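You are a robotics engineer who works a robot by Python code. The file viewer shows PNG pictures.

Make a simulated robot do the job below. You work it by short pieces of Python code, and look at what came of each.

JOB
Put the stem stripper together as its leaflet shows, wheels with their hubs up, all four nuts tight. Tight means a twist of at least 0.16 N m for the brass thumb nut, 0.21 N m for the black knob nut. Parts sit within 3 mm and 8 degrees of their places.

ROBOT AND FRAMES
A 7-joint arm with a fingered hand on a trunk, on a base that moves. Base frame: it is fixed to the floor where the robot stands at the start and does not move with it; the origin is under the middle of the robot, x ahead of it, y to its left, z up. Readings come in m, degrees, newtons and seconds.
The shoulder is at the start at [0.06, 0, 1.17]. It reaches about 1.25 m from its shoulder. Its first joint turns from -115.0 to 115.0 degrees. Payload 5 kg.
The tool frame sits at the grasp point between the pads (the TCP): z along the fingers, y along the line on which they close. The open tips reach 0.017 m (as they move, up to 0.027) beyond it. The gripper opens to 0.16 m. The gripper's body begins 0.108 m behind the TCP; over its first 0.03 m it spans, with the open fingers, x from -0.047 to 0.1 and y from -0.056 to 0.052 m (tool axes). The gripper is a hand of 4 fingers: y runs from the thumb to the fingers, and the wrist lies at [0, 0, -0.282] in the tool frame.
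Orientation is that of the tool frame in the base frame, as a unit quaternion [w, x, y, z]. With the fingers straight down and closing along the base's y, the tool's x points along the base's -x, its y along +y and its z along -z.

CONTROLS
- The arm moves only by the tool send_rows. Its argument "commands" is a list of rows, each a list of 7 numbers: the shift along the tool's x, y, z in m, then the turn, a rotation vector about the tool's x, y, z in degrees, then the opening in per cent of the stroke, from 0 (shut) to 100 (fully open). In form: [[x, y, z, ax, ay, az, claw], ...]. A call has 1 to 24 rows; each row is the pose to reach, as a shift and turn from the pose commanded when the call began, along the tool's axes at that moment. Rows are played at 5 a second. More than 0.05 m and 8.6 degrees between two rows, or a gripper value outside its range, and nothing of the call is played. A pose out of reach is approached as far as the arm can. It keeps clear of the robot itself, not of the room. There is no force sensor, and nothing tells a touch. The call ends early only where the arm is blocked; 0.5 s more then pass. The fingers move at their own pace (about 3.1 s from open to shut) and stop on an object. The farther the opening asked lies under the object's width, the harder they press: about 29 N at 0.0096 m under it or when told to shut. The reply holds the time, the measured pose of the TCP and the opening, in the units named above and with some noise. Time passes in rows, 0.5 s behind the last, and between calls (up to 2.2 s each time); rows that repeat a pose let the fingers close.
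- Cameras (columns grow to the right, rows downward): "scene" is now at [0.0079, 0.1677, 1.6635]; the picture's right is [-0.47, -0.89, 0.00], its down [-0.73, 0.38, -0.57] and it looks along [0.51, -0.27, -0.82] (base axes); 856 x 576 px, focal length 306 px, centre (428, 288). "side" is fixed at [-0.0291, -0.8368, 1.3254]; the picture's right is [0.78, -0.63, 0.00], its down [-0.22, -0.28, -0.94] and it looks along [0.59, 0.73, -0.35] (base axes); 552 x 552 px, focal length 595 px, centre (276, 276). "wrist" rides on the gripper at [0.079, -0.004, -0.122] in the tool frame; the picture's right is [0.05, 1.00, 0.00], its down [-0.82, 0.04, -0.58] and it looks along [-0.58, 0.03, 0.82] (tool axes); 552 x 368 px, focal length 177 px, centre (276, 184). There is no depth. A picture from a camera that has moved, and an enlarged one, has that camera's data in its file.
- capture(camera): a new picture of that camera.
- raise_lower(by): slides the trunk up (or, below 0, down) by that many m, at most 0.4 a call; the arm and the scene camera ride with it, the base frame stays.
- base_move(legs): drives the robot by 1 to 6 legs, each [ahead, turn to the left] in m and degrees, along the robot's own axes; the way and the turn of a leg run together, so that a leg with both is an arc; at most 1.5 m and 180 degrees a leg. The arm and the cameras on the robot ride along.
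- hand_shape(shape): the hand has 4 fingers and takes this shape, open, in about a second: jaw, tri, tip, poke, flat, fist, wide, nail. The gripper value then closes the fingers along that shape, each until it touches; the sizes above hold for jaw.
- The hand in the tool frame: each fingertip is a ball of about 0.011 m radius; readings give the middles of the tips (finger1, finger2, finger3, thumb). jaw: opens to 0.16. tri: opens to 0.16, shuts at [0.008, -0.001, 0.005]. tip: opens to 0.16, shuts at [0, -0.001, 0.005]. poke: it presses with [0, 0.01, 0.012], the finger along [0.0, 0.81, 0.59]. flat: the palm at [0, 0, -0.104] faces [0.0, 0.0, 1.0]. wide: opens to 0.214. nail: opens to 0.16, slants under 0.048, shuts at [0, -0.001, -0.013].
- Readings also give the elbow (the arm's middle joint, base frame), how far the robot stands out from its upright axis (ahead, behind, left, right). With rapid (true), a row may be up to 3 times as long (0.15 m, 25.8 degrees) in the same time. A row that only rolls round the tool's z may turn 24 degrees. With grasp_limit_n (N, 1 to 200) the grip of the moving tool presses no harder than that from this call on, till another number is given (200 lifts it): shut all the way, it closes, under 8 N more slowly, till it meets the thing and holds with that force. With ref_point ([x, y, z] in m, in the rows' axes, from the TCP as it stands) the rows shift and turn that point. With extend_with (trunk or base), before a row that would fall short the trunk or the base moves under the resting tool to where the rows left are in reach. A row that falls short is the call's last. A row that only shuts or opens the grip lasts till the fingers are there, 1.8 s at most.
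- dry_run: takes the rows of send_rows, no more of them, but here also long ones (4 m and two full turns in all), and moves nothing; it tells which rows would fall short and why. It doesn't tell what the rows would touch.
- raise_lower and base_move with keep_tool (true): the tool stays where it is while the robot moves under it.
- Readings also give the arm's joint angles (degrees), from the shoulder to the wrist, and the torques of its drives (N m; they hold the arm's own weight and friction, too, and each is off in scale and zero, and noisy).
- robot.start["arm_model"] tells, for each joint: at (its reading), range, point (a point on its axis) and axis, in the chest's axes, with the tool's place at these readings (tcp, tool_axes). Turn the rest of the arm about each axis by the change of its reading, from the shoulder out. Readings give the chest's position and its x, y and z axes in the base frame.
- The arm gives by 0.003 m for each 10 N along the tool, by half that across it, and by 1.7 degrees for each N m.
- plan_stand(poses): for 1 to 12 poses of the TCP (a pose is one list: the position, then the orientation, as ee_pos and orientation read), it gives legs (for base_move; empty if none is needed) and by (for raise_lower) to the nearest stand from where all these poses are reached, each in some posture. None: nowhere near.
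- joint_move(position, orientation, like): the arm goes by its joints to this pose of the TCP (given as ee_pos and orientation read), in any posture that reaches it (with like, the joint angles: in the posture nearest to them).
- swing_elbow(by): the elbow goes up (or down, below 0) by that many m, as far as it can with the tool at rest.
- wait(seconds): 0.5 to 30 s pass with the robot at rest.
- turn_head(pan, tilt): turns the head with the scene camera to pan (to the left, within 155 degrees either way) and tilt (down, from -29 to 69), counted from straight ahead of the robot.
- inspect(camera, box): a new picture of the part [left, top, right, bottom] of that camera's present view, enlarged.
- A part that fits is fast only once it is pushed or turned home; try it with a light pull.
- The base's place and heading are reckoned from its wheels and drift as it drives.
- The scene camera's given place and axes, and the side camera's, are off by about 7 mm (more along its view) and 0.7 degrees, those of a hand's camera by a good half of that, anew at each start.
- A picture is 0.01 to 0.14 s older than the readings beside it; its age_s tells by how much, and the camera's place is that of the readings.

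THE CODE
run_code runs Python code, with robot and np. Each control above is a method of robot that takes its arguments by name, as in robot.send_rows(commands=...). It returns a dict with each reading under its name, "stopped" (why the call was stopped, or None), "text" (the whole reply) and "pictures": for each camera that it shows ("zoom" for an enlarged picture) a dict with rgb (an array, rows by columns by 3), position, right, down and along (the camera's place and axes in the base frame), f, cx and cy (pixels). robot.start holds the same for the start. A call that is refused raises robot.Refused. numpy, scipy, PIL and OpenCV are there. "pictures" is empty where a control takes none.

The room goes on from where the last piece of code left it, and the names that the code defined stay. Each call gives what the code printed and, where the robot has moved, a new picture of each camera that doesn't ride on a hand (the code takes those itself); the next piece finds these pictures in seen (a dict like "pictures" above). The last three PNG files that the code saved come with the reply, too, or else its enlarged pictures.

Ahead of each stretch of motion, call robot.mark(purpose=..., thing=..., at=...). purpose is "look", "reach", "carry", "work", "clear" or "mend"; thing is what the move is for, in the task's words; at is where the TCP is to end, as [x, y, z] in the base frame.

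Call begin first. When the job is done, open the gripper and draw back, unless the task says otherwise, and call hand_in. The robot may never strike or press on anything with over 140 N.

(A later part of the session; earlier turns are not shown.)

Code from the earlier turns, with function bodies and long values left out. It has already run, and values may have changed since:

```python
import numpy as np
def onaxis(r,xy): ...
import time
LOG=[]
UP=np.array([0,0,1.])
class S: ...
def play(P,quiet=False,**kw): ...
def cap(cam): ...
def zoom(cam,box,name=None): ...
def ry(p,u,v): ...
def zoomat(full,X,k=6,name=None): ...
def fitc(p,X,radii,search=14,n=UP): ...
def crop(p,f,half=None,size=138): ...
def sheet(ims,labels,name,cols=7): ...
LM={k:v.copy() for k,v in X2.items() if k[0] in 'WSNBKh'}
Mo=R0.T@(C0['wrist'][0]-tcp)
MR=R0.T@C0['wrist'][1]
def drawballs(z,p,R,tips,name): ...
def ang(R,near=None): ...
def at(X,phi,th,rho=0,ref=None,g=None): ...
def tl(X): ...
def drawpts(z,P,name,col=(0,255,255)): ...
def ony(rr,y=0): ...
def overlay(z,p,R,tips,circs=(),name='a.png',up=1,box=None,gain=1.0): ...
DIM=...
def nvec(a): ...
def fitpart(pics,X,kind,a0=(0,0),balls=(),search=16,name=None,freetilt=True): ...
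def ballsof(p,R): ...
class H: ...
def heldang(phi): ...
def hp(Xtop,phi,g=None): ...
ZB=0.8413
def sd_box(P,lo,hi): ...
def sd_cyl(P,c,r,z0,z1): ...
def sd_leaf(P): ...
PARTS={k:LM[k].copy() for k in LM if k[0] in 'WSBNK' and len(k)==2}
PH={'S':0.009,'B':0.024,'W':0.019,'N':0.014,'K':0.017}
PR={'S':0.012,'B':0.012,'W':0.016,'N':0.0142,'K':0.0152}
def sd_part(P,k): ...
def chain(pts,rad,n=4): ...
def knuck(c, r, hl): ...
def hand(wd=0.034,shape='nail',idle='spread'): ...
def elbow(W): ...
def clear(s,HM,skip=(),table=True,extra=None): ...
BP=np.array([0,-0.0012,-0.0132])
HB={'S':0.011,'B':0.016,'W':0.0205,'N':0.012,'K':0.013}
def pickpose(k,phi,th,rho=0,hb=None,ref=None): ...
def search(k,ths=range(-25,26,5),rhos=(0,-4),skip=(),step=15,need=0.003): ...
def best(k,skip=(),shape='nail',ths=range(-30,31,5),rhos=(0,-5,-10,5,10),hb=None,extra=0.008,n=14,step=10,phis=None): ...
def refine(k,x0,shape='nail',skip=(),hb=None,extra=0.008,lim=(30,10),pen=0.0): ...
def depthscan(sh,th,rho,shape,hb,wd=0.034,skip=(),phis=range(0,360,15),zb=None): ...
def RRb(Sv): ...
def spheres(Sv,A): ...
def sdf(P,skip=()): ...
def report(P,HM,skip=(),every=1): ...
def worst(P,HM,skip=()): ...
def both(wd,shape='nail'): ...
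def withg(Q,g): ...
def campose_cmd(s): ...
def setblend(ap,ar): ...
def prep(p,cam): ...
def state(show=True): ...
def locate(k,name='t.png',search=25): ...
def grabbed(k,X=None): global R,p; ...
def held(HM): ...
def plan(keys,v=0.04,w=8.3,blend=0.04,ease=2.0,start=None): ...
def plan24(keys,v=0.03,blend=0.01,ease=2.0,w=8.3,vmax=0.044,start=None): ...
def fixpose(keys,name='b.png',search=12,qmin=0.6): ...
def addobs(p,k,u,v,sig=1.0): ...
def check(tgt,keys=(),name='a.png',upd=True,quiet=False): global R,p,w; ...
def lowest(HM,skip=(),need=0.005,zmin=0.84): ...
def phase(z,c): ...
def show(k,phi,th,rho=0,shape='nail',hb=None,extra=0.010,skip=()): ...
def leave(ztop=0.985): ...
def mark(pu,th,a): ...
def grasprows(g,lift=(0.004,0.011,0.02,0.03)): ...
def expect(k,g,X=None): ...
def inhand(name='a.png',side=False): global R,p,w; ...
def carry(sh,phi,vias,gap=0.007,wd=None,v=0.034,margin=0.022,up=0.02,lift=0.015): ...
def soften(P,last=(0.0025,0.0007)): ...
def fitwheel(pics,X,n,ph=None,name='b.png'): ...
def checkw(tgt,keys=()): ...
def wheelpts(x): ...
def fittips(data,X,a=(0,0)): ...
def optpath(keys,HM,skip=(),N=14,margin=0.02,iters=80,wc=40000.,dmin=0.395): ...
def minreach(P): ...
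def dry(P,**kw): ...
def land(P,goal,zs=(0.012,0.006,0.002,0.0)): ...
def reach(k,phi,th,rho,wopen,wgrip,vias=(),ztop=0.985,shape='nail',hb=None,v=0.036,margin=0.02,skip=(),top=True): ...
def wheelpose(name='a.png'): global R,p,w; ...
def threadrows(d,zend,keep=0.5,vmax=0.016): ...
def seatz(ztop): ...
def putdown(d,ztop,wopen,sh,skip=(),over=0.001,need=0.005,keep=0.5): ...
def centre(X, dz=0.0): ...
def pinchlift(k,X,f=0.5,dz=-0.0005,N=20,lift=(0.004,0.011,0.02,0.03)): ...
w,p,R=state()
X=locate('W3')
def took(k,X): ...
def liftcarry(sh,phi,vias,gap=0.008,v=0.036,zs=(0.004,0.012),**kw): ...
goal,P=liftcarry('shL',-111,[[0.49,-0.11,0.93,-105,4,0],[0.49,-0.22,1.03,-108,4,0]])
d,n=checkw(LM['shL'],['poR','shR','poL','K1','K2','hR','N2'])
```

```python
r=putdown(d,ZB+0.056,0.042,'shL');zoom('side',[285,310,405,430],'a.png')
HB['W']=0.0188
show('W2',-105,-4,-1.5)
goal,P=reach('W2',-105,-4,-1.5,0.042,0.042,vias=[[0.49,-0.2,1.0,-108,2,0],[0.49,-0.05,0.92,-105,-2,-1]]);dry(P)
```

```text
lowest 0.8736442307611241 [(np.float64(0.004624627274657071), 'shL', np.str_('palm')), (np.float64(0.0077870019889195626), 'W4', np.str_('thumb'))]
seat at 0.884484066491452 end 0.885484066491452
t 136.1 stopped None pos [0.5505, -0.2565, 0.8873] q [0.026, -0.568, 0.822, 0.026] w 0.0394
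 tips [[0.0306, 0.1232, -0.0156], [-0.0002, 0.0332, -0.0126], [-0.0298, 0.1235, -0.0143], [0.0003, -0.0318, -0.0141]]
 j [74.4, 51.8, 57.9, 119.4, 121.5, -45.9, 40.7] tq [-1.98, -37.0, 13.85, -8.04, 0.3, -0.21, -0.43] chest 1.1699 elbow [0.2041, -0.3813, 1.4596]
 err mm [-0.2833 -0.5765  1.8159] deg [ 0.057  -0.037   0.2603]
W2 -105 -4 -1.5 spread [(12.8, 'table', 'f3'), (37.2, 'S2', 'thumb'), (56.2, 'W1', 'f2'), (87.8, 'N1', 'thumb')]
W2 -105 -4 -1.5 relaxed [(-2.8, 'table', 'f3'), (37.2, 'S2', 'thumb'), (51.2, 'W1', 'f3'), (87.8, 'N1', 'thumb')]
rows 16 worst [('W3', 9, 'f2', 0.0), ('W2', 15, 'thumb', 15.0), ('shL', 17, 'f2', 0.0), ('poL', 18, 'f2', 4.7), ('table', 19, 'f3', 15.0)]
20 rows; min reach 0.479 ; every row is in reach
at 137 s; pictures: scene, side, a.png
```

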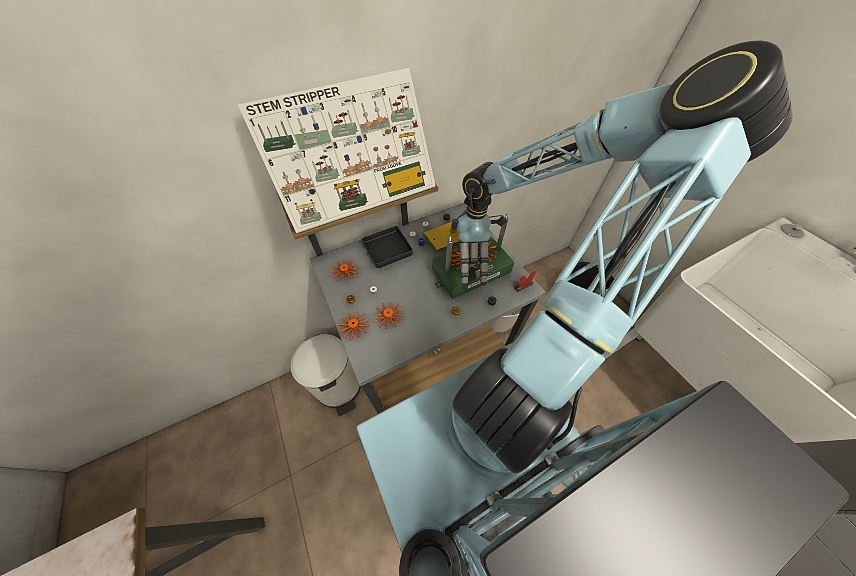

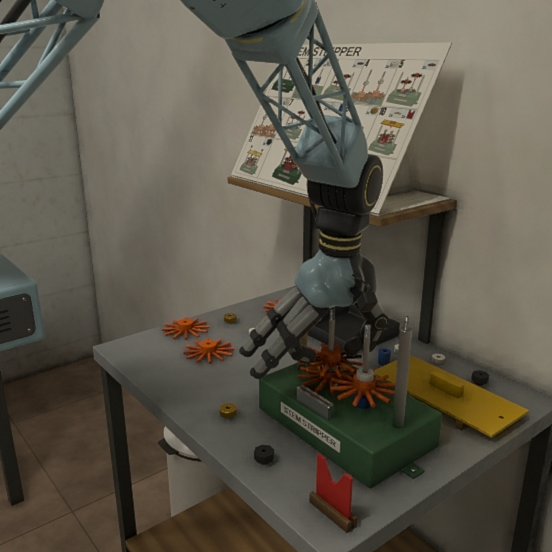

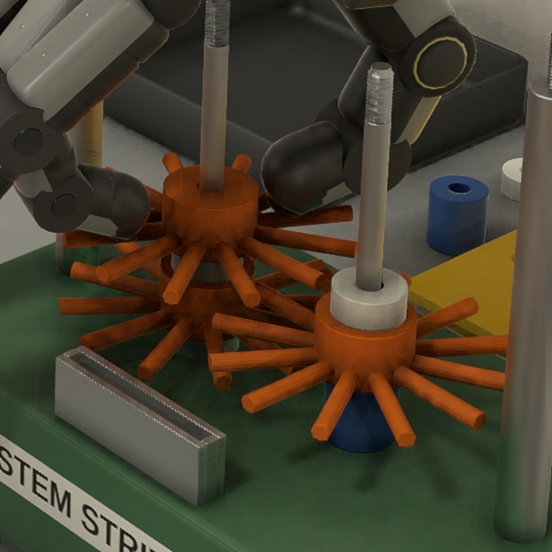

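```python
def stackz(sh,z0,r,name='t.png'):
    full=cap('side');X=np.r_[LM[sh][:2],z0];z=zoomat(full,X);f=fitc(z,X,[r],12);Y=onaxis(ry(z,*f['uv']),LM[sh]);sheet([crop(z,f,size=240)],[sh],name)
    print(sh,'top above base %.1f mm'%((Y[2]-ZB)*1000),'lateral %.2f'%(np.linalg.norm(Y[:2]-LM[sh][:2])*1000),'q %.2f'%f['q'],f['s']);return Y[2]
stackz('shL',ZB+0.057,0.016,'a.png');stackz('shR',ZB+0.053,0.012,'b.png');stackz('shR',ZB+0.044,0.016,'c.png')
```

```text
shL top above base 60.0 mm lateral 0.09 q 0.71 [0.9948]
shR top above base 54.6 mm lateral 0.54 q 0.68 [1.028]
shR top above base 45.0 mm lateral 0.10 q 0.50 [0.9961]
at 137 s; pictures: a.png, b.png, c.png
```

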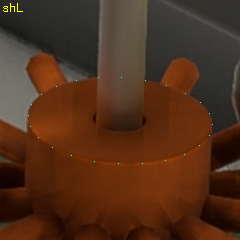

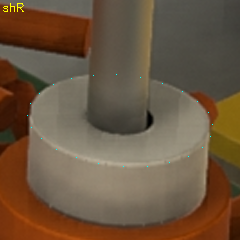

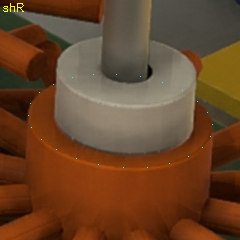

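```python
ZT=0.7811;PH.update(S=0.010,W=0.020,B=0.025,N=0.015,K=0.018)
DIM.update(S=(0.012,0.0046,0.0098),B=(0.012,0.0046,0.0248),W=(0.016,0.0046,0.02))
HB.update(S=0.0114,W=0.0198)
for k,z in dict(S1=10,W5=30,S4=40,W3=60,B1=25,W4=45,S3=55).items(): PARTS[k][2]=ZB+z/1000
def checkw(tgt,keys=()):
    d,n=check(tgt,keys);X=p+R@H.p;z=zoomat(w,X,2.5);z['o0'],z['R0']=p+R@Mo,R@MR
    X2,n=fitwheel([z,zoomat(cap('side'),X)],X,n);X2[2]=X[2];H.p=tl(X2);H.n=R.T@n;d=X2-n*0.02-tgt;print('wheel bottom - target',np.round(d*1000,2),'arm err',np.round(S.ep*1000,2));return d,n
mark('reach','wheel',goal);r=play(P)
```

```text
t 141.1 stopped None pos [0.5191, 0.0481, 0.7866] q [-0.035, -0.607, 0.794, -0.012] w 0.0413
 tips [[0.0296, 0.1242, -0.0147], [0.0002, 0.0321, -0.0104], [-0.0302, 0.1251, -0.0151], [-0.0007, -0.0344, -0.0142]]
 j [31.0, 53.5, 44.7, 129.9, 101.7, -38.9, 91.5] tq [-2.48, -38.48, 11.98, -4.24, 0.2, -0.14, -0.39] chest 1.1699 elbow [0.4362, -0.1925, 1.443]
 err mm [-0.3842 -0.5852 -1.1425] deg [-0.0608 -0.143  -0.1473]
at 141 s; pictures: scene, side
```

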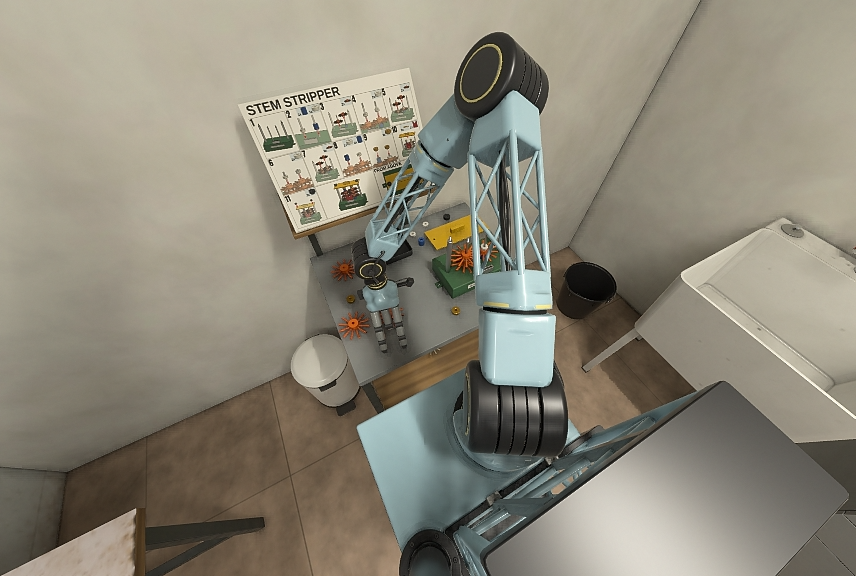

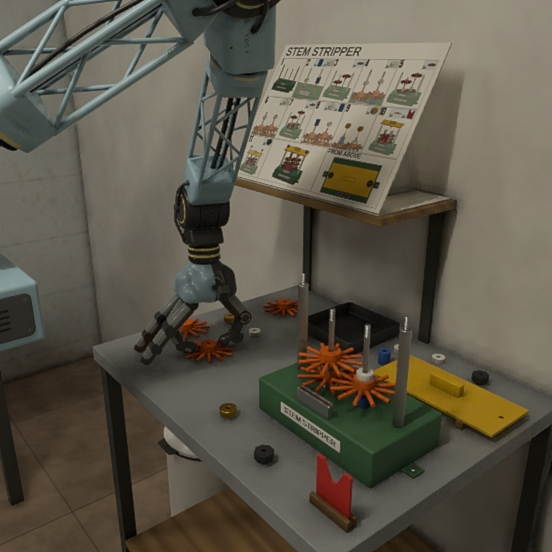

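```python
w,p,R=state();X=locate('W2');print(tl(X));g=centre(X)
```

```text
cmd [   0.5195    0.0487    0.7877 -105.       -4.       -1.5   ] read-cmd mm [ 1.2  0.5 -0.2] deg [ 0.   -0.15 -0.24]
W2 [0.5216 0.0493 0.8011] moved mm [0.3 0.1 0. ] q 0.84 scale [0.9674 0.9955]
[ 0.0002 -0.001  -0.0135]
shift mm [-0.2  -0.13  0.  ]
at 141 s; pictures: t.png
```

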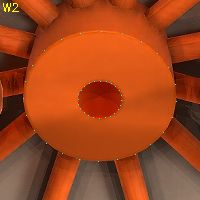

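```python
c=np.r_[S.s,0];c2=c-[0,0,0.0006,0,0,0,0]
r=play([c,c2,c2],grasp_limit_n=20)
w,p,R=state();X=locate('W2');print(tl(X))
```

```text
t 142.2 stopped None pos [0.5195, 0.0482, 0.7861] q [-0.035, -0.607, 0.794, -0.012] w 0.0266
 tips [[0.0303, 0.1216, -0.0133], [0.0004, 0.0205, -0.0132], [-0.0296, 0.1219, -0.013], [-0.0005, -0.0279, -0.0158]]
 j [30.9, 53.5, 44.6, 129.9, 101.5, -38.8, 91.7] tq [-2.27, -38.08, 11.86, -5.34, 0.06, -0.27, -0.35] chest 1.1698 elbow [0.4375, -0.1884, 1.4407]
 err mm [ 0.0158 -0.4852 -1.0425] deg [-0.0608 -0.143  -0.1473]
cmd [   0.5195    0.0487    0.7871 -105.       -4.       -1.5   ] read-cmd mm [0.7 0.5 0.6] deg [-0.01 -0.1  -0.3 ]
W2 [0.5222 0.0492 0.8011] moved mm [0.9 0.  0. ] q 0.69 scale [0.9682 0.9969]
[ 0.0001 -0.0018 -0.0138]
at 142 s; pictures: scene, side, t.png
```

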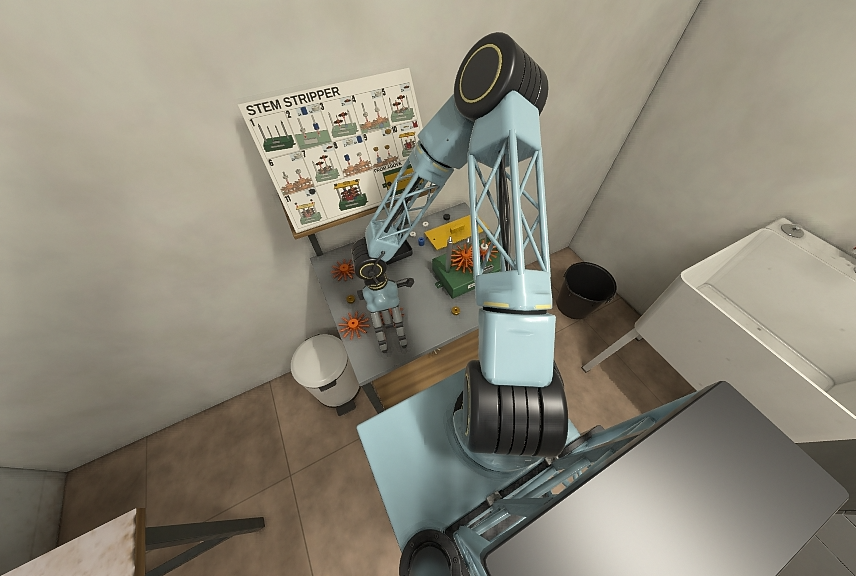

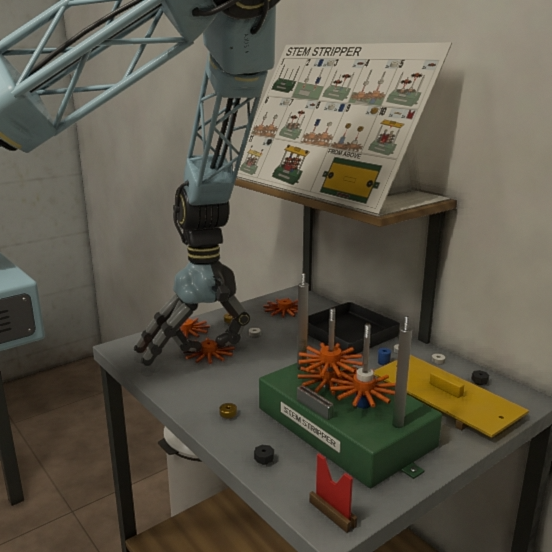

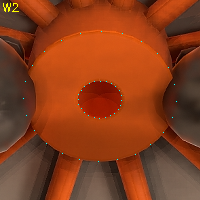

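```python
took('W2',X)
goal,P=liftcarry('shR',-105,[[0.48,-0.05,0.93,-105,-4,-1],[0.47,-0.25,1.03,-105,-4,-1]],zs=(0.0,0.0008,0.005,0.013),v=0.04,gap=0.009);print(goal)
if dry(P) and len(P)<=24: mark('carry','wheel',[0.55,-0.33,0.903]);r=play(P)
```

```text
rows 13 worst [('poL', 20, 'thumb', 7.7), ('table', 20, 'f3', 0.0), ('shL', 23, 'part', 10.0), ('W1', 23, 'part', 0.0), ('shR', 25, 'part', 12.0)]
[   0.5482   -0.3295    0.9876 -105.       -3.9812   -1.3963]
21 rows; min reach 0.401 ; every row is in reach
t 146.8 stopped None pos [0.5482, -0.3284, 0.9866] q [-0.034, -0.608, 0.793, -0.011] w 0.0231
 tips [[0.0299, 0.0934, 0.0054], [0.0008, 0.0211, -0.0127], [-0.0303, 0.095, 0.0034], [0.0002, -0.0263, -0.0152]]
 j [77.3, 42.6, 60.2, 113.8, 128.8, -55.7, 25.5] tq [-2.16, -37.71, 13.52, -11.5, -0.06, -0.31, -0.36] chest 1.171 elbow [0.1712, -0.3393, 1.5219]
 err mm [ 0.0149  1.1113 -1.0263] deg [ 0.1113 -0.0541  0.0033]
at 147 s; pictures: scene, side
```

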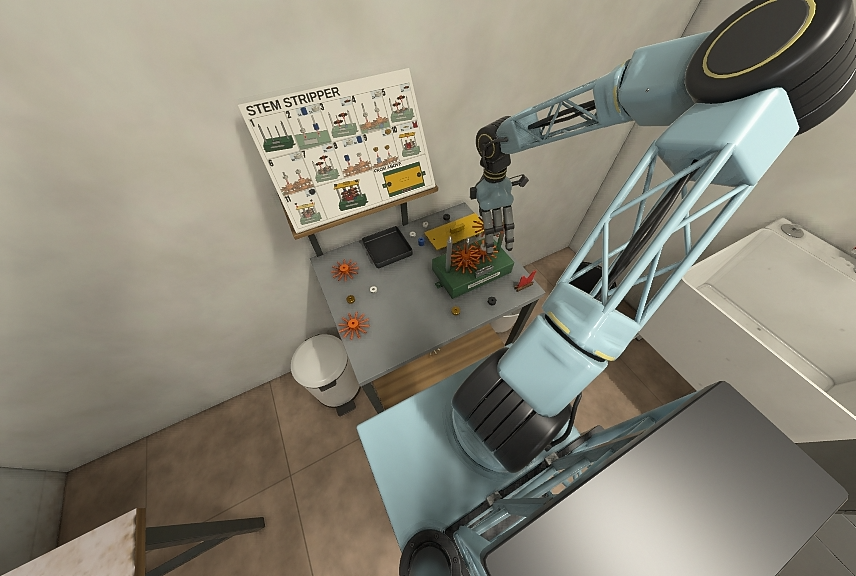

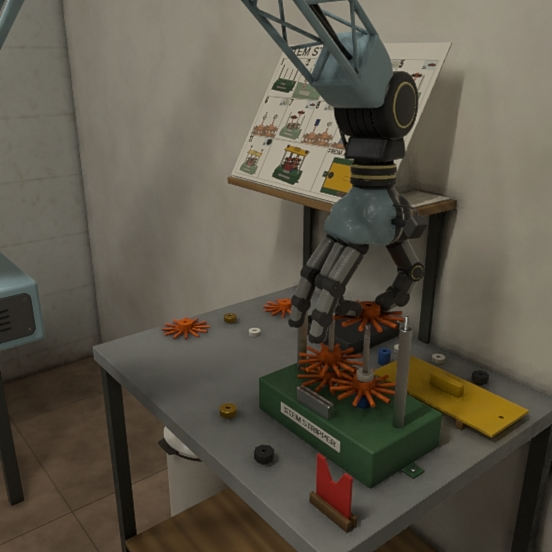

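```python
d,n=checkw(LM['shR'],['poR','shL','K1','K2','hR','N2'])
```

```text
cmd [   0.5482   -0.3295    0.9876 -105.       -3.9812   -1.3963] read-cmd mm [ 1.   0.1 -0.7] deg [ 0.25  0.03 -0.17]
pose fix mm [0.06 0.35 0.31] deg [-0.06 -0.13  0.02] res [ 0.3  0.4  0.6 -0.  -0.8 -0.   1.   1.2 -1.6 -2.1] ['poR', 'shL', 'K1', 'K2', 'hR']
top [ 0.5503 -0.3288  1.0016] miss [0.03 0.03] in tool [ 0.0002 -0.001  -0.0141] tilt [-0.5  0.7] sc [0.0007 0.0024] inl 0.99
bottom - target mm [-0.48  0.28  9.31]
spokes [30, 39] rms 0.09 shift [-0.07 -0.04 -0.5 ] tilt [-0.15  0.55] phase 1.6 h 0.014506842085709994
wheel bottom - target [-0.49  0.36  9.31] arm err [ 0.56  0.41 -0.02]
at 147 s; pictures: a.png
```

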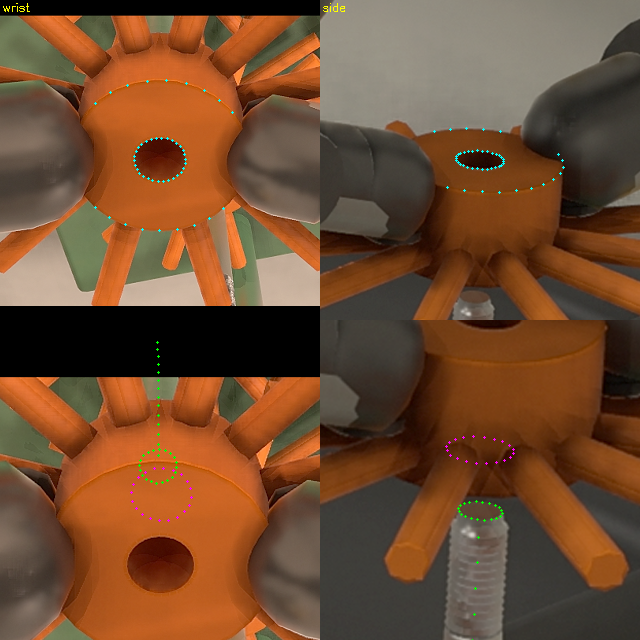

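```python
r=putdown(d,ZB+0.075,0.042,'shR');zoom('side',[295,305,415,425],'a.png')
for a in[(-180,5,-3),(-184,5,-3),(-200,5,-3),(-210,5,-3),(-135,7,-3),(-120,10,-4)]: show('S2',*a)
```

```text
lowest 0.8756262577914958 [(np.float64(0.004325134009824795), 'poR', np.str_('cam')), (np.float64(0.006709524747935906), 'shR', np.str_('palm'))]
seat at 0.902289882912775 end 0.903289882912775
t 151.1 stopped None pos [0.549, -0.3305, 0.9037] q [-0.034, -0.608, 0.793, -0.012] w 0.0413
 tips [[0.03, 0.1245, -0.0144], [0.0005, 0.0307, -0.0117], [-0.0303, 0.1212, -0.0116], [-0.0007, -0.034, -0.0138]]
 j [72.9, 48.8, 53.6, 114.9, 120.5, -50.1, 31.5] tq [-2.0, -40.0, 14.04, -9.7, 0.04, -0.36, -0.41] chest 1.1712 elbow [0.2072, -0.3677, 1.481]
 err mm [ 0.039  -0.8324  0.4101] deg [ 0.0204 -0.1238  0.0073]
S2 -180 5 -3 spread [(8.2, 'table', 'f1'), (8.4, 'N1', 'f2'), (10.9, 'W1', 'f1'), (17.5, 'shelf', 'wrist')]
S2 -180 5 -3 relaxed [(-8.1, 'table', 'f1'), (3.9, 'N1', 'f1'), (9.0, 'W1', 'f1'), (17.5, 'shelf', 'wrist')]
S2 -184 5 -3 spread [(8.2, 'table', 'f1'), (8.9, 'N1', 'f2'), (18.3, 'shelf', 'wrist'), (19.3, 'W1', 'f1')]
S2 -184 5 -3 relaxed [(-8.1, 'table', 'f1'), (-1.2, 'N1', 'f1'), (15.6, 'W1', 'f1'), (18.3, 'shelf', 'wrist')]
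S2 -200 5 -3 spread [(8.2, 'table', 'f1'), (11.5, 'N1', 'f2'), (19.2, 'W6', 'f3'), (20.4, 'shelf', 'wrist')]
S2 -200 5 -3 relaxed [(-8.3, 'N1', 'f1'), (-8.1, 'table', 'f1'), (11.1, 'W6', 'f3'), (20.4, 'shelf', 'wrist')]
S2 -210 5 -3 spread [(2.3, 'W6', 'f3'), (8.2, 'table', 'f1'), (16.5, 'N1', 'f1'), (20.7, 'shelf', 'wrist')]
S2 -210 5 -3 relaxed [(-8.1, 'table', 'f1'), (-5.8, 'W6', 'f3'), (0.7, 'N1', 'f1'), (20.7, 'shelf', 'wrist')]
S2 -135 7 -3 spread [(-5.0, 'W1', 'f1'), (7.1, 'table', 'f1'), (8.3, 'shelf', 'wrist'), (18.5, 'leaf', 'wrist')]
S2 -135 7 -3 relaxed [(-9.9, 'W1', 'f3'), (-9.1, 'table', 'f1'), (8.3, 'shelf', 'wrist'), (17.4, 'N1', 'f3')]
S2 -120 10 -4 spread [(-2.5, 'W1', 'f3'), (2.8, 'shelf', 'wrist'), (7.6, 'table', 'f1'), (13.9, 'leaf', 'wrist')]
S2 -120 10 -4 relaxed [(-10.4, 'W1', 'f3'), (-8.8, 'table', 'f1'), (2.8, 'shelf', 'wrist'), (13.9, 'leaf', 'wrist')]
at 151 s; pictures: scene, side, a.png
```

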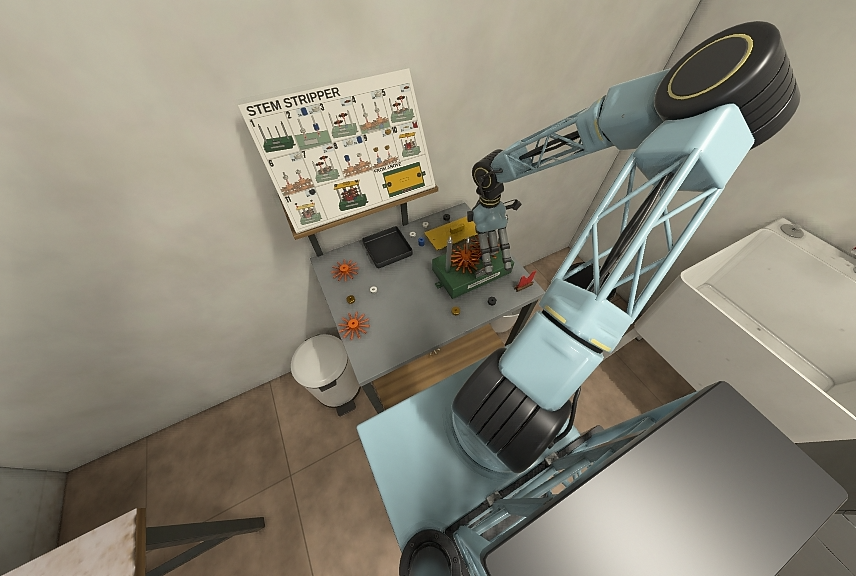

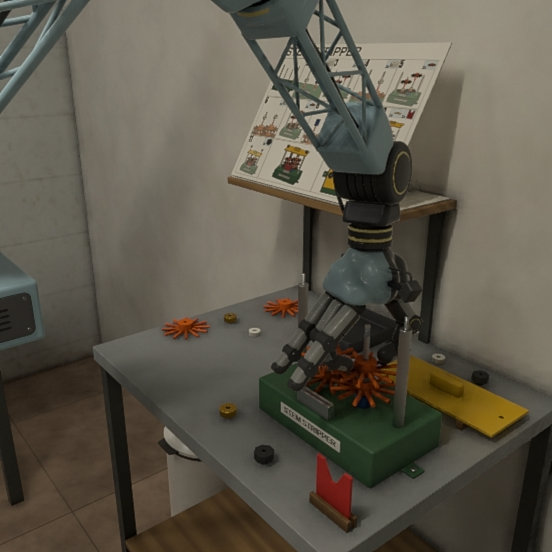

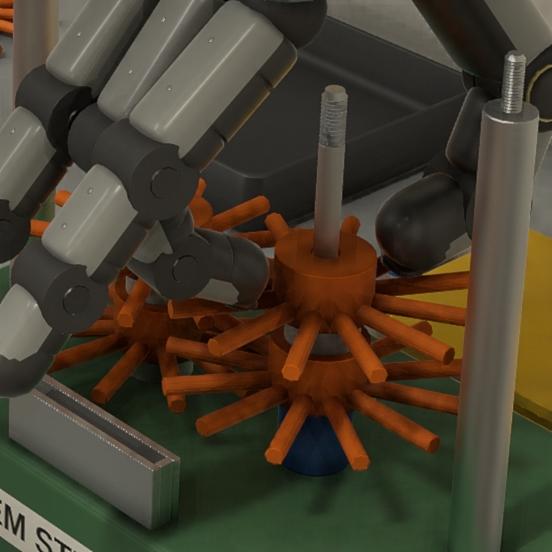

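```python
HB['S']=0.0119
goal,P=reach('S2',-179,5,-3,0.042,0.034,vias=[[0.52,-0.22,1.03,-120,0,0],[0.57,-0.03,0.93,-160,4,-3]],v=0.04);print(goal)
if dry(P) and len(P)<=24: mark('reach','white spacer',goal);r=play(P)
```

```text
rows 16 worst [('W2', 6, 'thumb', 0.0), ('N1', 9, 'f1', 15.0), ('W1', 12, 'f1', 15.0), ('shR', 12, 'thumb', 1.3), ('table', 14, 'f1', 15.0)]
[   0.6395    0.0576    0.7799 -179.        5.       -3.    ]
20 rows; min reach 0.533 ; every row is in reach
t 155.5 stopped None pos [0.6406, 0.057, 0.7792] q [0.044, -0.01, 0.999, 0.026] w 0.0331
 tips [[0.0298, 0.1248, -0.015], [0.0001, 0.0268, -0.0121], [-0.0299, 0.1251, -0.0148], [0.0004, -0.0302, -0.0142]]
 j [14.5, 48.2, 22.7, 118.4, 126.4, -17.4, 140.9] tq [-2.49, -41.37, 8.04, -7.86, 0.08, 0.29, -0.39] chest 1.1707 elbow [0.4477, -0.0824, 1.4738]
 err mm [ 1.1038 -0.6197 -0.7308] deg [-0.0619 -0.0709  0.0114]
at 156 s; pictures: scene, side
```

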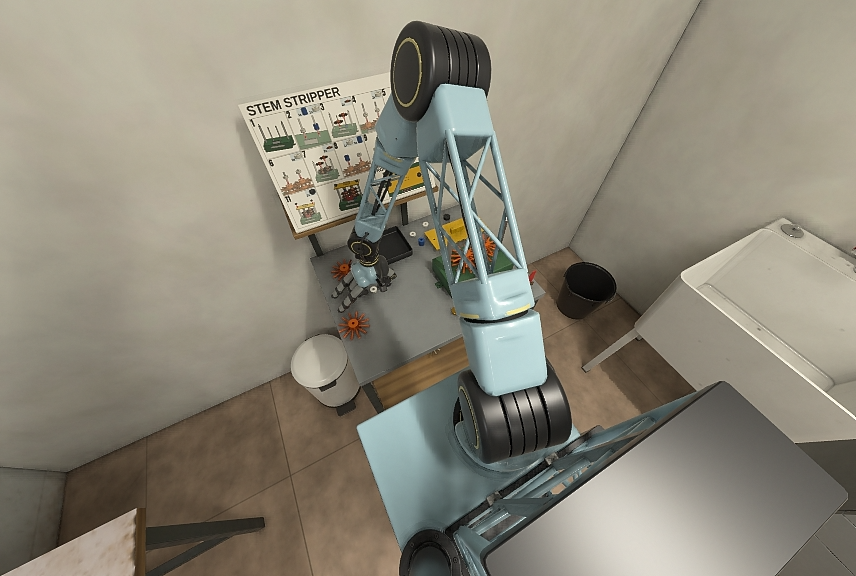

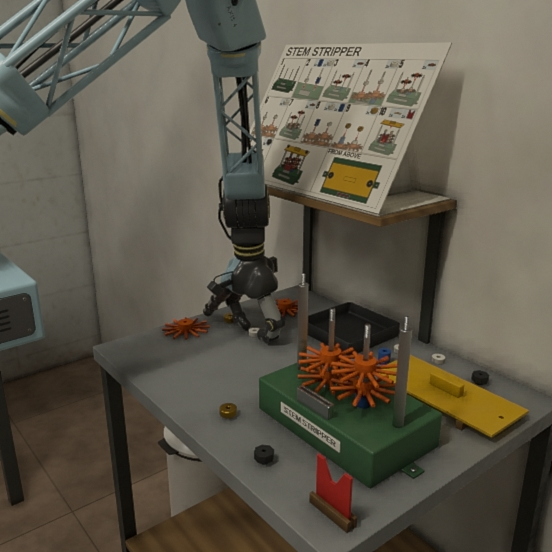

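```python
w,p,R=state();X=locate('S2');print(tl(X));g=centre(X);zoom('wrist',[200,130,352,231],'a.png')
```

```text
cmd [   0.6395    0.0576    0.7799 -179.        5.       -3.    ] read-cmd mm [ 0.2 -0.1  0.6] deg [-0.2  -0.1  -0.15]
S2 [0.6381 0.0557 0.7911] moved mm [-0.3 -0.   0. ] q 0.92 scale [0.967  0.9979]
[ 0.0005 -0.0013 -0.011 ]
shift mm [-0.32 -0.04  0.  ]
at 156 s; pictures: t.png, a.png
```

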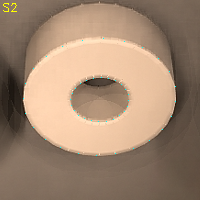

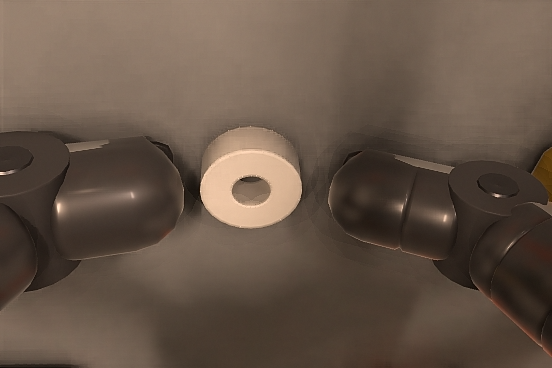

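```python
c=np.r_[S.s,0];r=play([c,c,c],grasp_limit_n=5)
```

```text
t 157.5 stopped None pos [0.6397, 0.0583, 0.7798] q [0.043, -0.009, 0.999, 0.029] w 0.0177
 tips [[0.03, 0.1117, -0.0052], [-0.0002, 0.0167, -0.012], [-0.0296, 0.1063, -0.0015], [-0.0001, -0.0241, -0.0151]]
 j [15.2, 48.3, 23.3, 118.3, 126.8, -17.4, 140.3] tq [-1.18, -41.28, 6.95, -7.59, -0.02, -0.41, -0.48] chest 1.1713 elbow [0.4516, -0.0872, 1.4736]
 err mm [ 0.2038  0.6803 -0.1308] deg [ 0.2852  0.0499 -0.085 ]
at 157 s; pictures: scene, side
```

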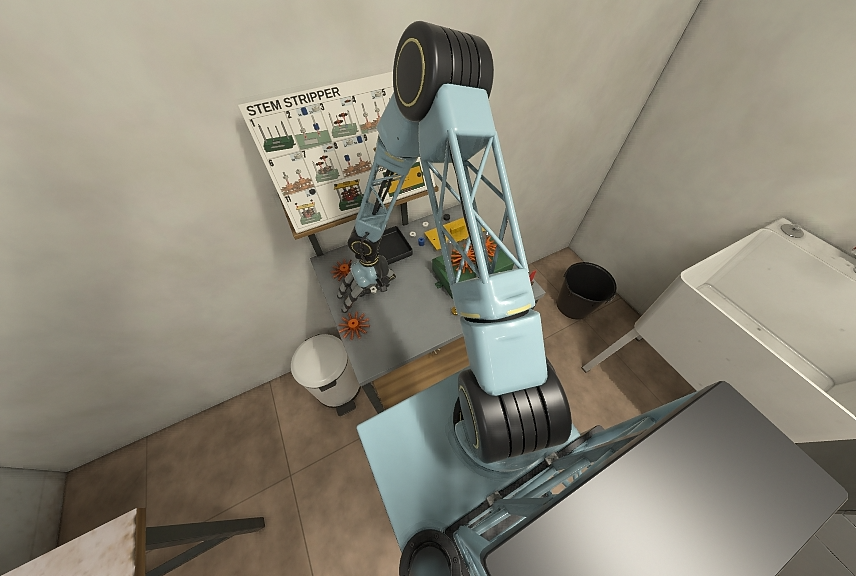

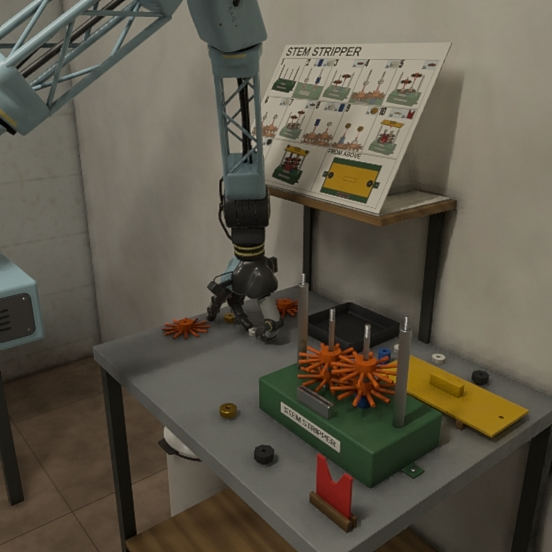

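```python
w,p,R=state();X=locate('S2');print(tl(X));zoom('wrist',[225,150,317,211],'a.png')
```

```text
cmd [   0.6395    0.0576    0.7799 -179.        5.       -3.    ] read-cmd mm [-1.1  0.5  1. ] deg [ 0.33 -0.11 -0.16]
S2 [0.6379 0.0551 0.7911] moved mm [-0.5 -0.6  0. ] q 0.62 scale [0.9756 1.0131]
[ 0.0001 -0.0021 -0.0109]
at 157 s; pictures: t.png, a.png
```

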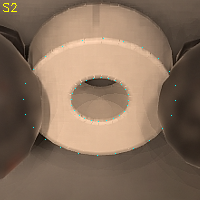

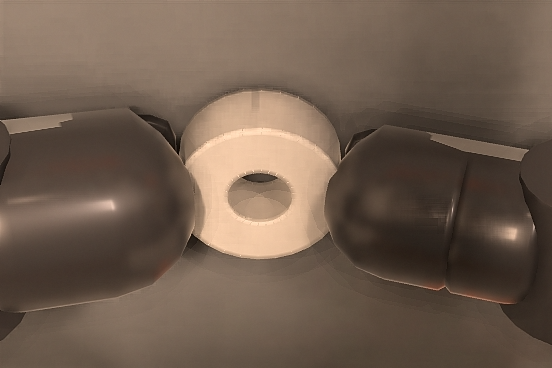

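```python
g=np.r_[S.s,0];mark('carry','white spacer',[0.551,-0.256,0.90]);took('S2',X)
r=play([g+[0,0,z,0,0,0,0] for z in(0.001,0.003,0.008,0.015,0.023,0.030)])
X,F=inhand()
if r['grip_width']>0.015:
    H.p=tl(X);H.n=R.T@F['n'];S.ep=np.zeros(3);S.eR=np.eye(3)
    goal,P=carry('shL',-105,[[0.59,-0.02,0.92,-160,5,0],[0.53,-0.17,1.04,-125,5,0]],gap=0.006,v=0.038);P=soften(P);print(goal)
```

```text
t 159.2 stopped None pos [0.6386, 0.0586, 0.8092] q [0.044, -0.01, 0.999, 0.025] w 0.017
 tips [[0.0305, 0.1023, 0.0019], [-0.0002, 0.0167, -0.012], [-0.0299, 0.0998, 0.0017], [-0.0003, -0.0242, -0.0138]]
 j [17.4, 45.6, 26.3, 119.2, 128.8, -20.2, 138.4] tq [-1.55, -42.04, 8.89, -8.92, 0.2, 0.0, -0.42] chest 1.1713 elbow [0.4331, -0.0945, 1.4912]
 err mm [-0.8962  0.9803 -0.7308] deg [-0.1763 -0.072   0.0065]
cmd [   0.6395    0.0576    0.8099 -179.        5.       -3.    ] read-cmd mm [-0.6 -0.5 -0.6] deg [-0.2  -0.14 -0.12]
in hand [ 0.0001 -0.0023 -0.0109] expected [ 0.0001 -0.0021 -0.0109] tilt [ 2.6 -0.2] sc [-0.0012  0.3488] inl 0.82
rows 12 worst [('N1', 18, 'f1', 0.0), ('shelf', 18, 'wrist', 0.0), ('poL', 19, 'f2', 10.3), ('W1', 23, 'f1', 0.0), ('leaf', 24, 'wrist', 0.0)]
min reach 0.536 15
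every row is in reach
[   0.549    -0.2556    0.9775 -105.        4.8947   -0.1437]
at 159 s; pictures: scene, side, a.png
```

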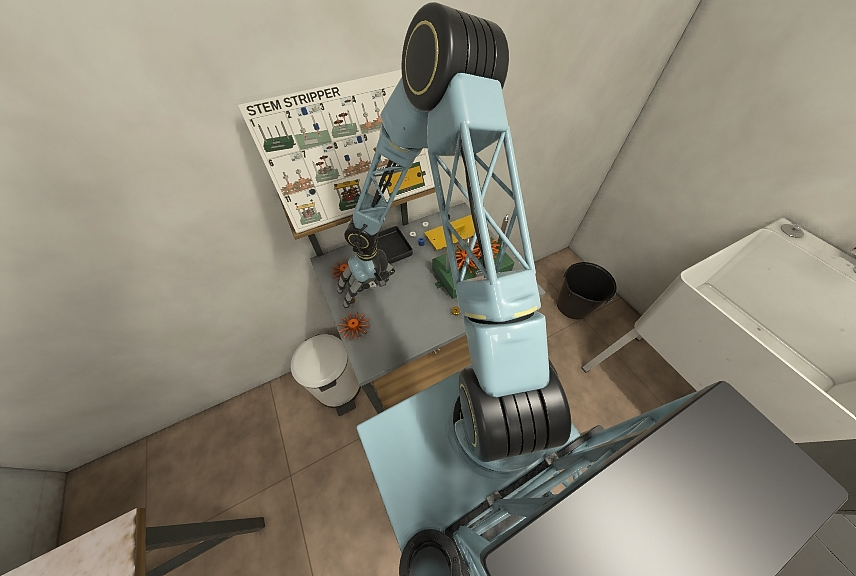

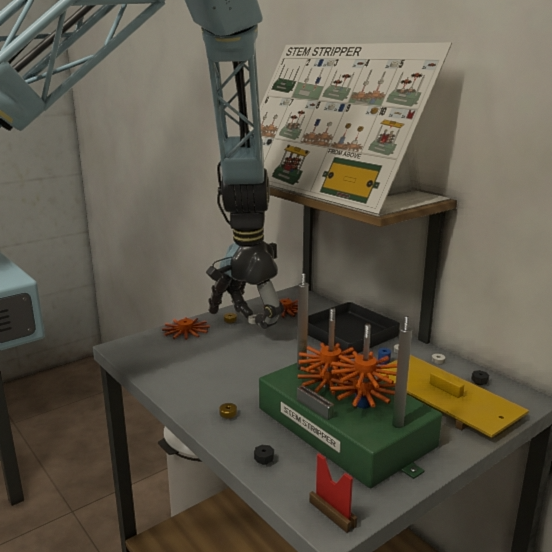

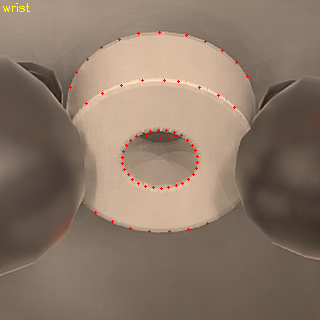

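```python
r=play(P)
```

```text
t 163.0 stopped None pos [0.5483, -0.2569, 0.9771] q [0.035, -0.608, 0.793, 0.029] w 0.0165
 tips [[0.0304, 0.1012, 0.0026], [-0.0002, 0.0167, -0.012], [-0.0299, 0.0998, 0.0017], [-0.0003, -0.0242, -0.0138]]
 j [81.1, 46.7, 67.8, 118.7, 130.4, -52.8, 29.1] tq [-2.13, -35.95, 15.14, -10.38, 0.23, -0.15, -0.35] chest 1.1713 elbow [0.1567, -0.3658, 1.5036]
 err mm [-0.7459 -1.2897 -0.4109] deg [ 0.3137 -0.0288 -0.0489]
at 163 s; pictures: scene, side
```

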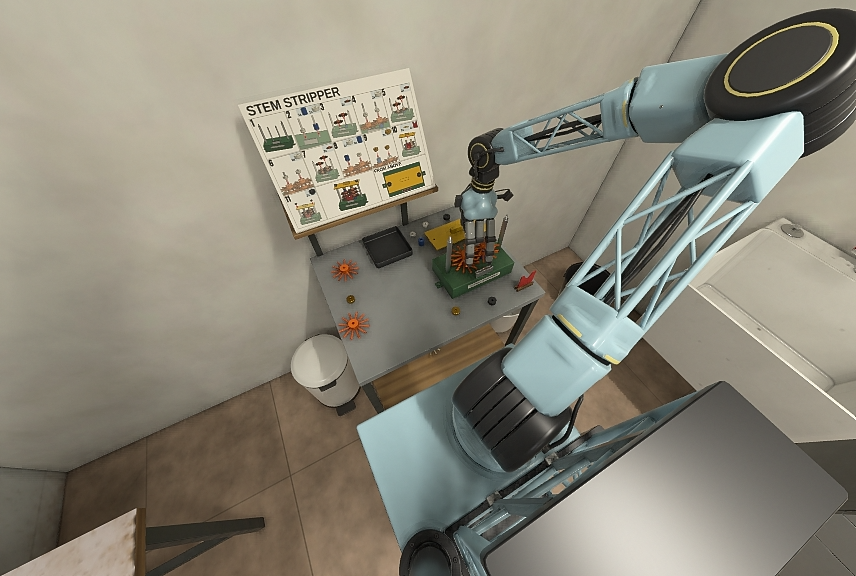

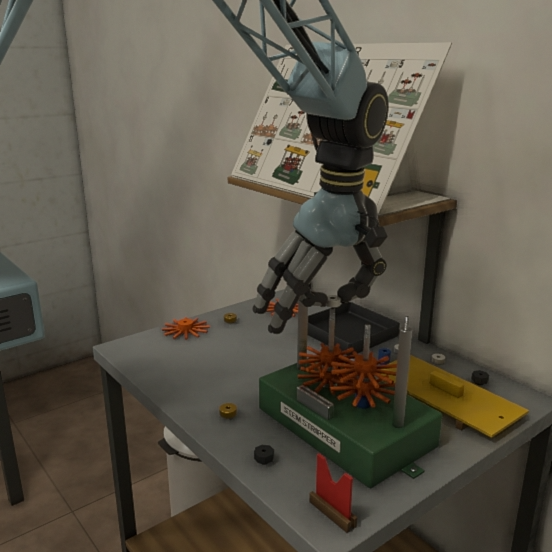

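```python
d,n=check(LM['shL'],['poR','shR','poL','K1','K2','hR','N2']);print(S.ep*1000)
```

```text
cmd [   0.549    -0.2556    0.9775 -105.        4.8947   -0.1437] read-cmd mm [-0.9 -0.3  0.7] deg [ 0.22 -0.08 -0.02]
pose fix mm [-0.01  0.4   0.4 ] deg [ 0.02  0.01 -0.03] res [-0.1  0.1 -0.  -0.2  0.3  0.3] ['K1', 'K2', 'N2']
top [ 0.5505 -0.2571  0.9892] miss [0.01 0.01] in tool [ 0.0002 -0.0022 -0.011 ] tilt [-0.9 -0.2] sc [-0.0015  0.0125] inl 0.93
bottom - target mm [-0.5  -0.01  6.85]
[-0.4549  0.2729  0.7401]
at 163 s; pictures: a.png
```

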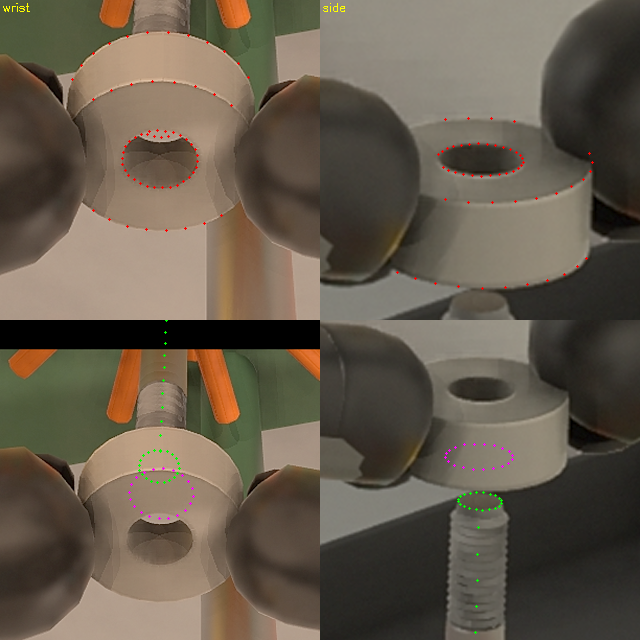

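```python
r=putdown(d,ZB+0.070,0.034,'shL',over=0.002);zoom('side',[285,300,405,420],'a.png')
def batchclear(Sv,HM,skip):
    A,lab=HM;P,rr=spheres(Sv,A);lab=np.r_[lab,['fore']*8]
    d=sdf(P,tuple(skip)+('table',))-rr-np.where(lab=='wrist',0.004,np.where(lab=='fore',0.008,0))
    m=(lab!='thumb')&(lab!='f2');t=(P[:,m,2]-rr[m]-ZT+0.002).min(1);return np.minimum(d.min(1),t)
def feas(xy,skip,HM,ths=(-18,-12,-6,0,6,12,18),rhos=(-4.5,),hb=0.0122,ref=BP,step=10):
    O=np.array([[ph,th,rho] for ph in range(0,360,step) for th in ths for rho in rhos],float);Rm=RRb(np.c_[O,O]);Sv=np.c_[np.r_[xy,ZT+hb]-Rm@ref,O]
    c=batchclear(Sv,HM,skip);i=c.argmax();return c[i],O[i]
HM=hand(0.033);HM=(HM[0][::1],HM[1][::1]);t0=time.time()
xs=[0.66,0.68,0.70,0.72,0.78,0.80,0.82,0.84,0.86]
for y in[-0.12,-0.14,-0.16,-0.18,-0.20,-0.24,-0.26,-0.28,-0.30,-0.42]:
    print(y,end=': ')
    for x in xs:
        if sdf(np.array([[x,y,ZT+0.008]]),('S5','S6','table'))[0]<0.013: print('   --    ',end=' ');continue
        c,o=feas([x,y],('S5','S6'),HM);print('%3d@%3d,%d'%(c*1000,o[0],o[1]),end=' ')
    print()
print(time.time()-t0)
```

```text
lowest 0.8735108786759069 [(np.float64(0.004599439162557777), 'shL', np.str_('palm')), (np.float64(0.00834925311636876), 'W2', np.str_('thumb'))]
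seat at 0.9003676755553927 end 0.9023676755553927
t 166.9 stopped None pos [0.5483, -0.2565, 0.9017] q [0.035, -0.608, 0.793, 0.029] w 0.0342
 tips [[0.0297, 0.1241, -0.0142], [0.0, 0.0278, -0.0123], [-0.0303, 0.1236, -0.0148], [0.0002, -0.0301, -0.0137]]
 j [76.5, 51.6, 60.4, 119.6, 122.7, -47.2, 33.8] tq [-1.94, -38.15, 15.25, -8.67, 0.24, -0.15, -0.39] chest 1.1712 elbow [0.1923, -0.384, 1.4648]
 err mm [-1.0195 -1.0367 -0.6677] deg [ 0.3137 -0.0288 -0.0489]
-0.12:   7@190,12   4@180,18   4@190,18    --        --        --        --        --        --     
-0.14:   7@180,12   4@180,18   4@190,18    --        --        --        --        --        --     
-0.16:   0@ 20,-12   1@ 10,-18   1@  0,-18  -8@180,18 -46@170,18 -50@ 40,6 -50@330,-6 -50@ 20,-6 -53@180,0 
-0.18:  -2@ 20,-12   1@160,12  -8@160,18 -12@  0,-18 -38@110,-18 -39@250,18 -44@240,18 -50@230,18 -49@250,18 
-0.2:  -3@ 10,-6  -1@160,12  -7@140,18 -12@ 60,-18    --     -24@240,18 -29@230,18 -36@220,18 -40@240,18 
-0.24:  -3@ 10,-6    --        --        --        --        --      -3@220,18  -8@230,18 -16@220,18 
-0.26:  -2@160,-18    --        --        --        --        --      -7@200,18  -6@230,18  -8@210,18 
-0.28:   2@170,-6    --        --        --        --        --      -7@210,12  -2@220,12   0@200,18 
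-0.3:   2@170,-6    --        --        --        --        --      -7@170,18  -7@210,18   3@200,12 
-0.42:  10@  0,0    --        --        --        --        --      -2@170,0   0@330,-18   1@180,12 
17.486726999282837
at 167 s; pictures: scene, side, a.png
```

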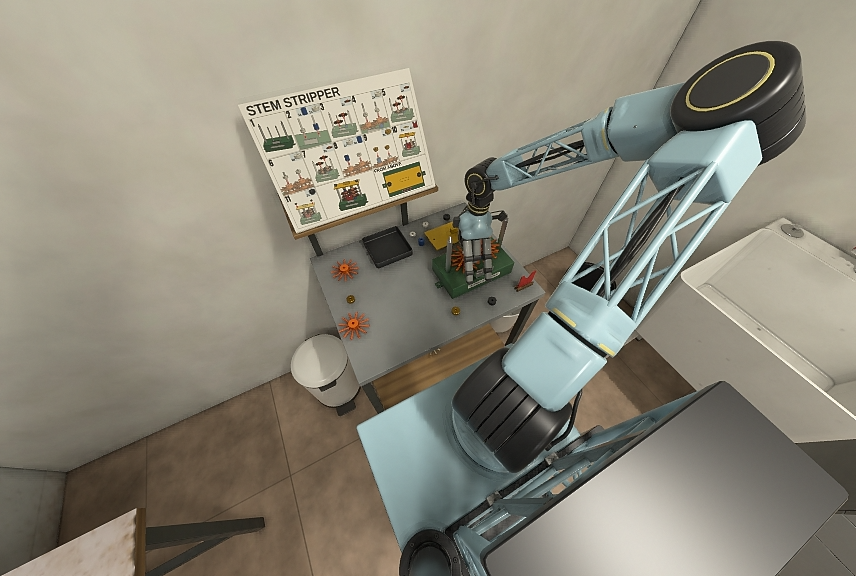

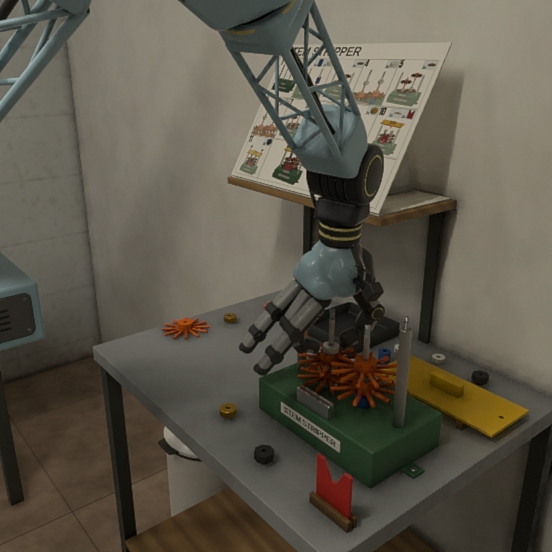

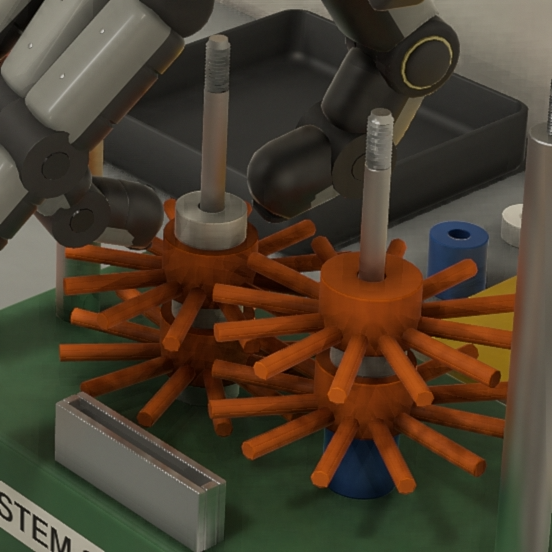

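```python
top=leave(0.985);k2=np.array([0.535,-0.21,1.045,-85,3,-5])
P=plan(withg([top,k2],S.g),v=0.03,blend=0.02);worst(P,both(0.034))
mark('reach','white spacer under the shelf',[0.815,-0.184,0.80]);r=play(P)
r=robot.hand_shape(shape='poke');LOG.append(r);S.r=r;S.g=100.;print(r['text'])
```

```text
rows 8 worst [('S2', 7, 'thumb', 0.0), ('shL', 11, 'thumb', 0.0), ('W3', 12, 'thumb', 0.0), ('W2', 14, 'thumb', 0.0), ('poL', 35, 'thumb', 5.3)]
t 169.0 stopped None pos [0.5339, -0.2103, 1.0441] q [0.014, 0.737, -0.674, -0.048] w 0.0342
 tips [[0.0302, 0.124, -0.0149], [0.0, 0.0278, -0.0123], [-0.0301, 0.1248, -0.0149], [0.0002, -0.0301, -0.0137]]
 j [80.7, 44.1, 76.7, 118.2, 134.1, -65.3, 14.2] tq [-2.27, -32.46, 14.89, -11.81, 0.34, -0.52, -0.35] chest 1.1712 elbow [0.1577, -0.342, 1.5219]
 err mm [-1.1 -0.3 -0.9] deg [-0.0174 -0.0993 -0.0194]
time: 170.6
ee_pos: [0.5339, -0.2105, 1.0442]
orientation: [0.013, 0.736, -0.675, -0.049]
grip_width: 0.0
shape: poke
fingertips: [[0.0298, 0.0114, -0.036], [0.0001, 0.0154, -0.0338], [-0.0301, 0.0135, -0.0373], [0.0, 0.0037, 0.0048]]
joint angles: [80.7, 44.2, 76.7, 118.1, 134.2, -65.4, 14.2]
joint torques: [-2.46, -32.18, 14.81, -11.86, 0.17, -0.35, -0.36]
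elbow: [0.1588, -0.3443, 1.5222]
trunk travel left (down, up): [-0.525, 0.465]
robot x, y, heading: [-0.0046, -0.002, -0.1]
stands out: [0.622, 0.31, 0.35, 0.436]
chest position: [-0.0007, -0.0007, 1.1712]
chest axes: [[1.0, 0.0, -0.0001], [0.0, 1.0, 0.0001], [0.0001, -0.0001, 1.0]]
head pan, tilt: [-27.8, 55.2]
at 171 s; pictures: scene, side
```

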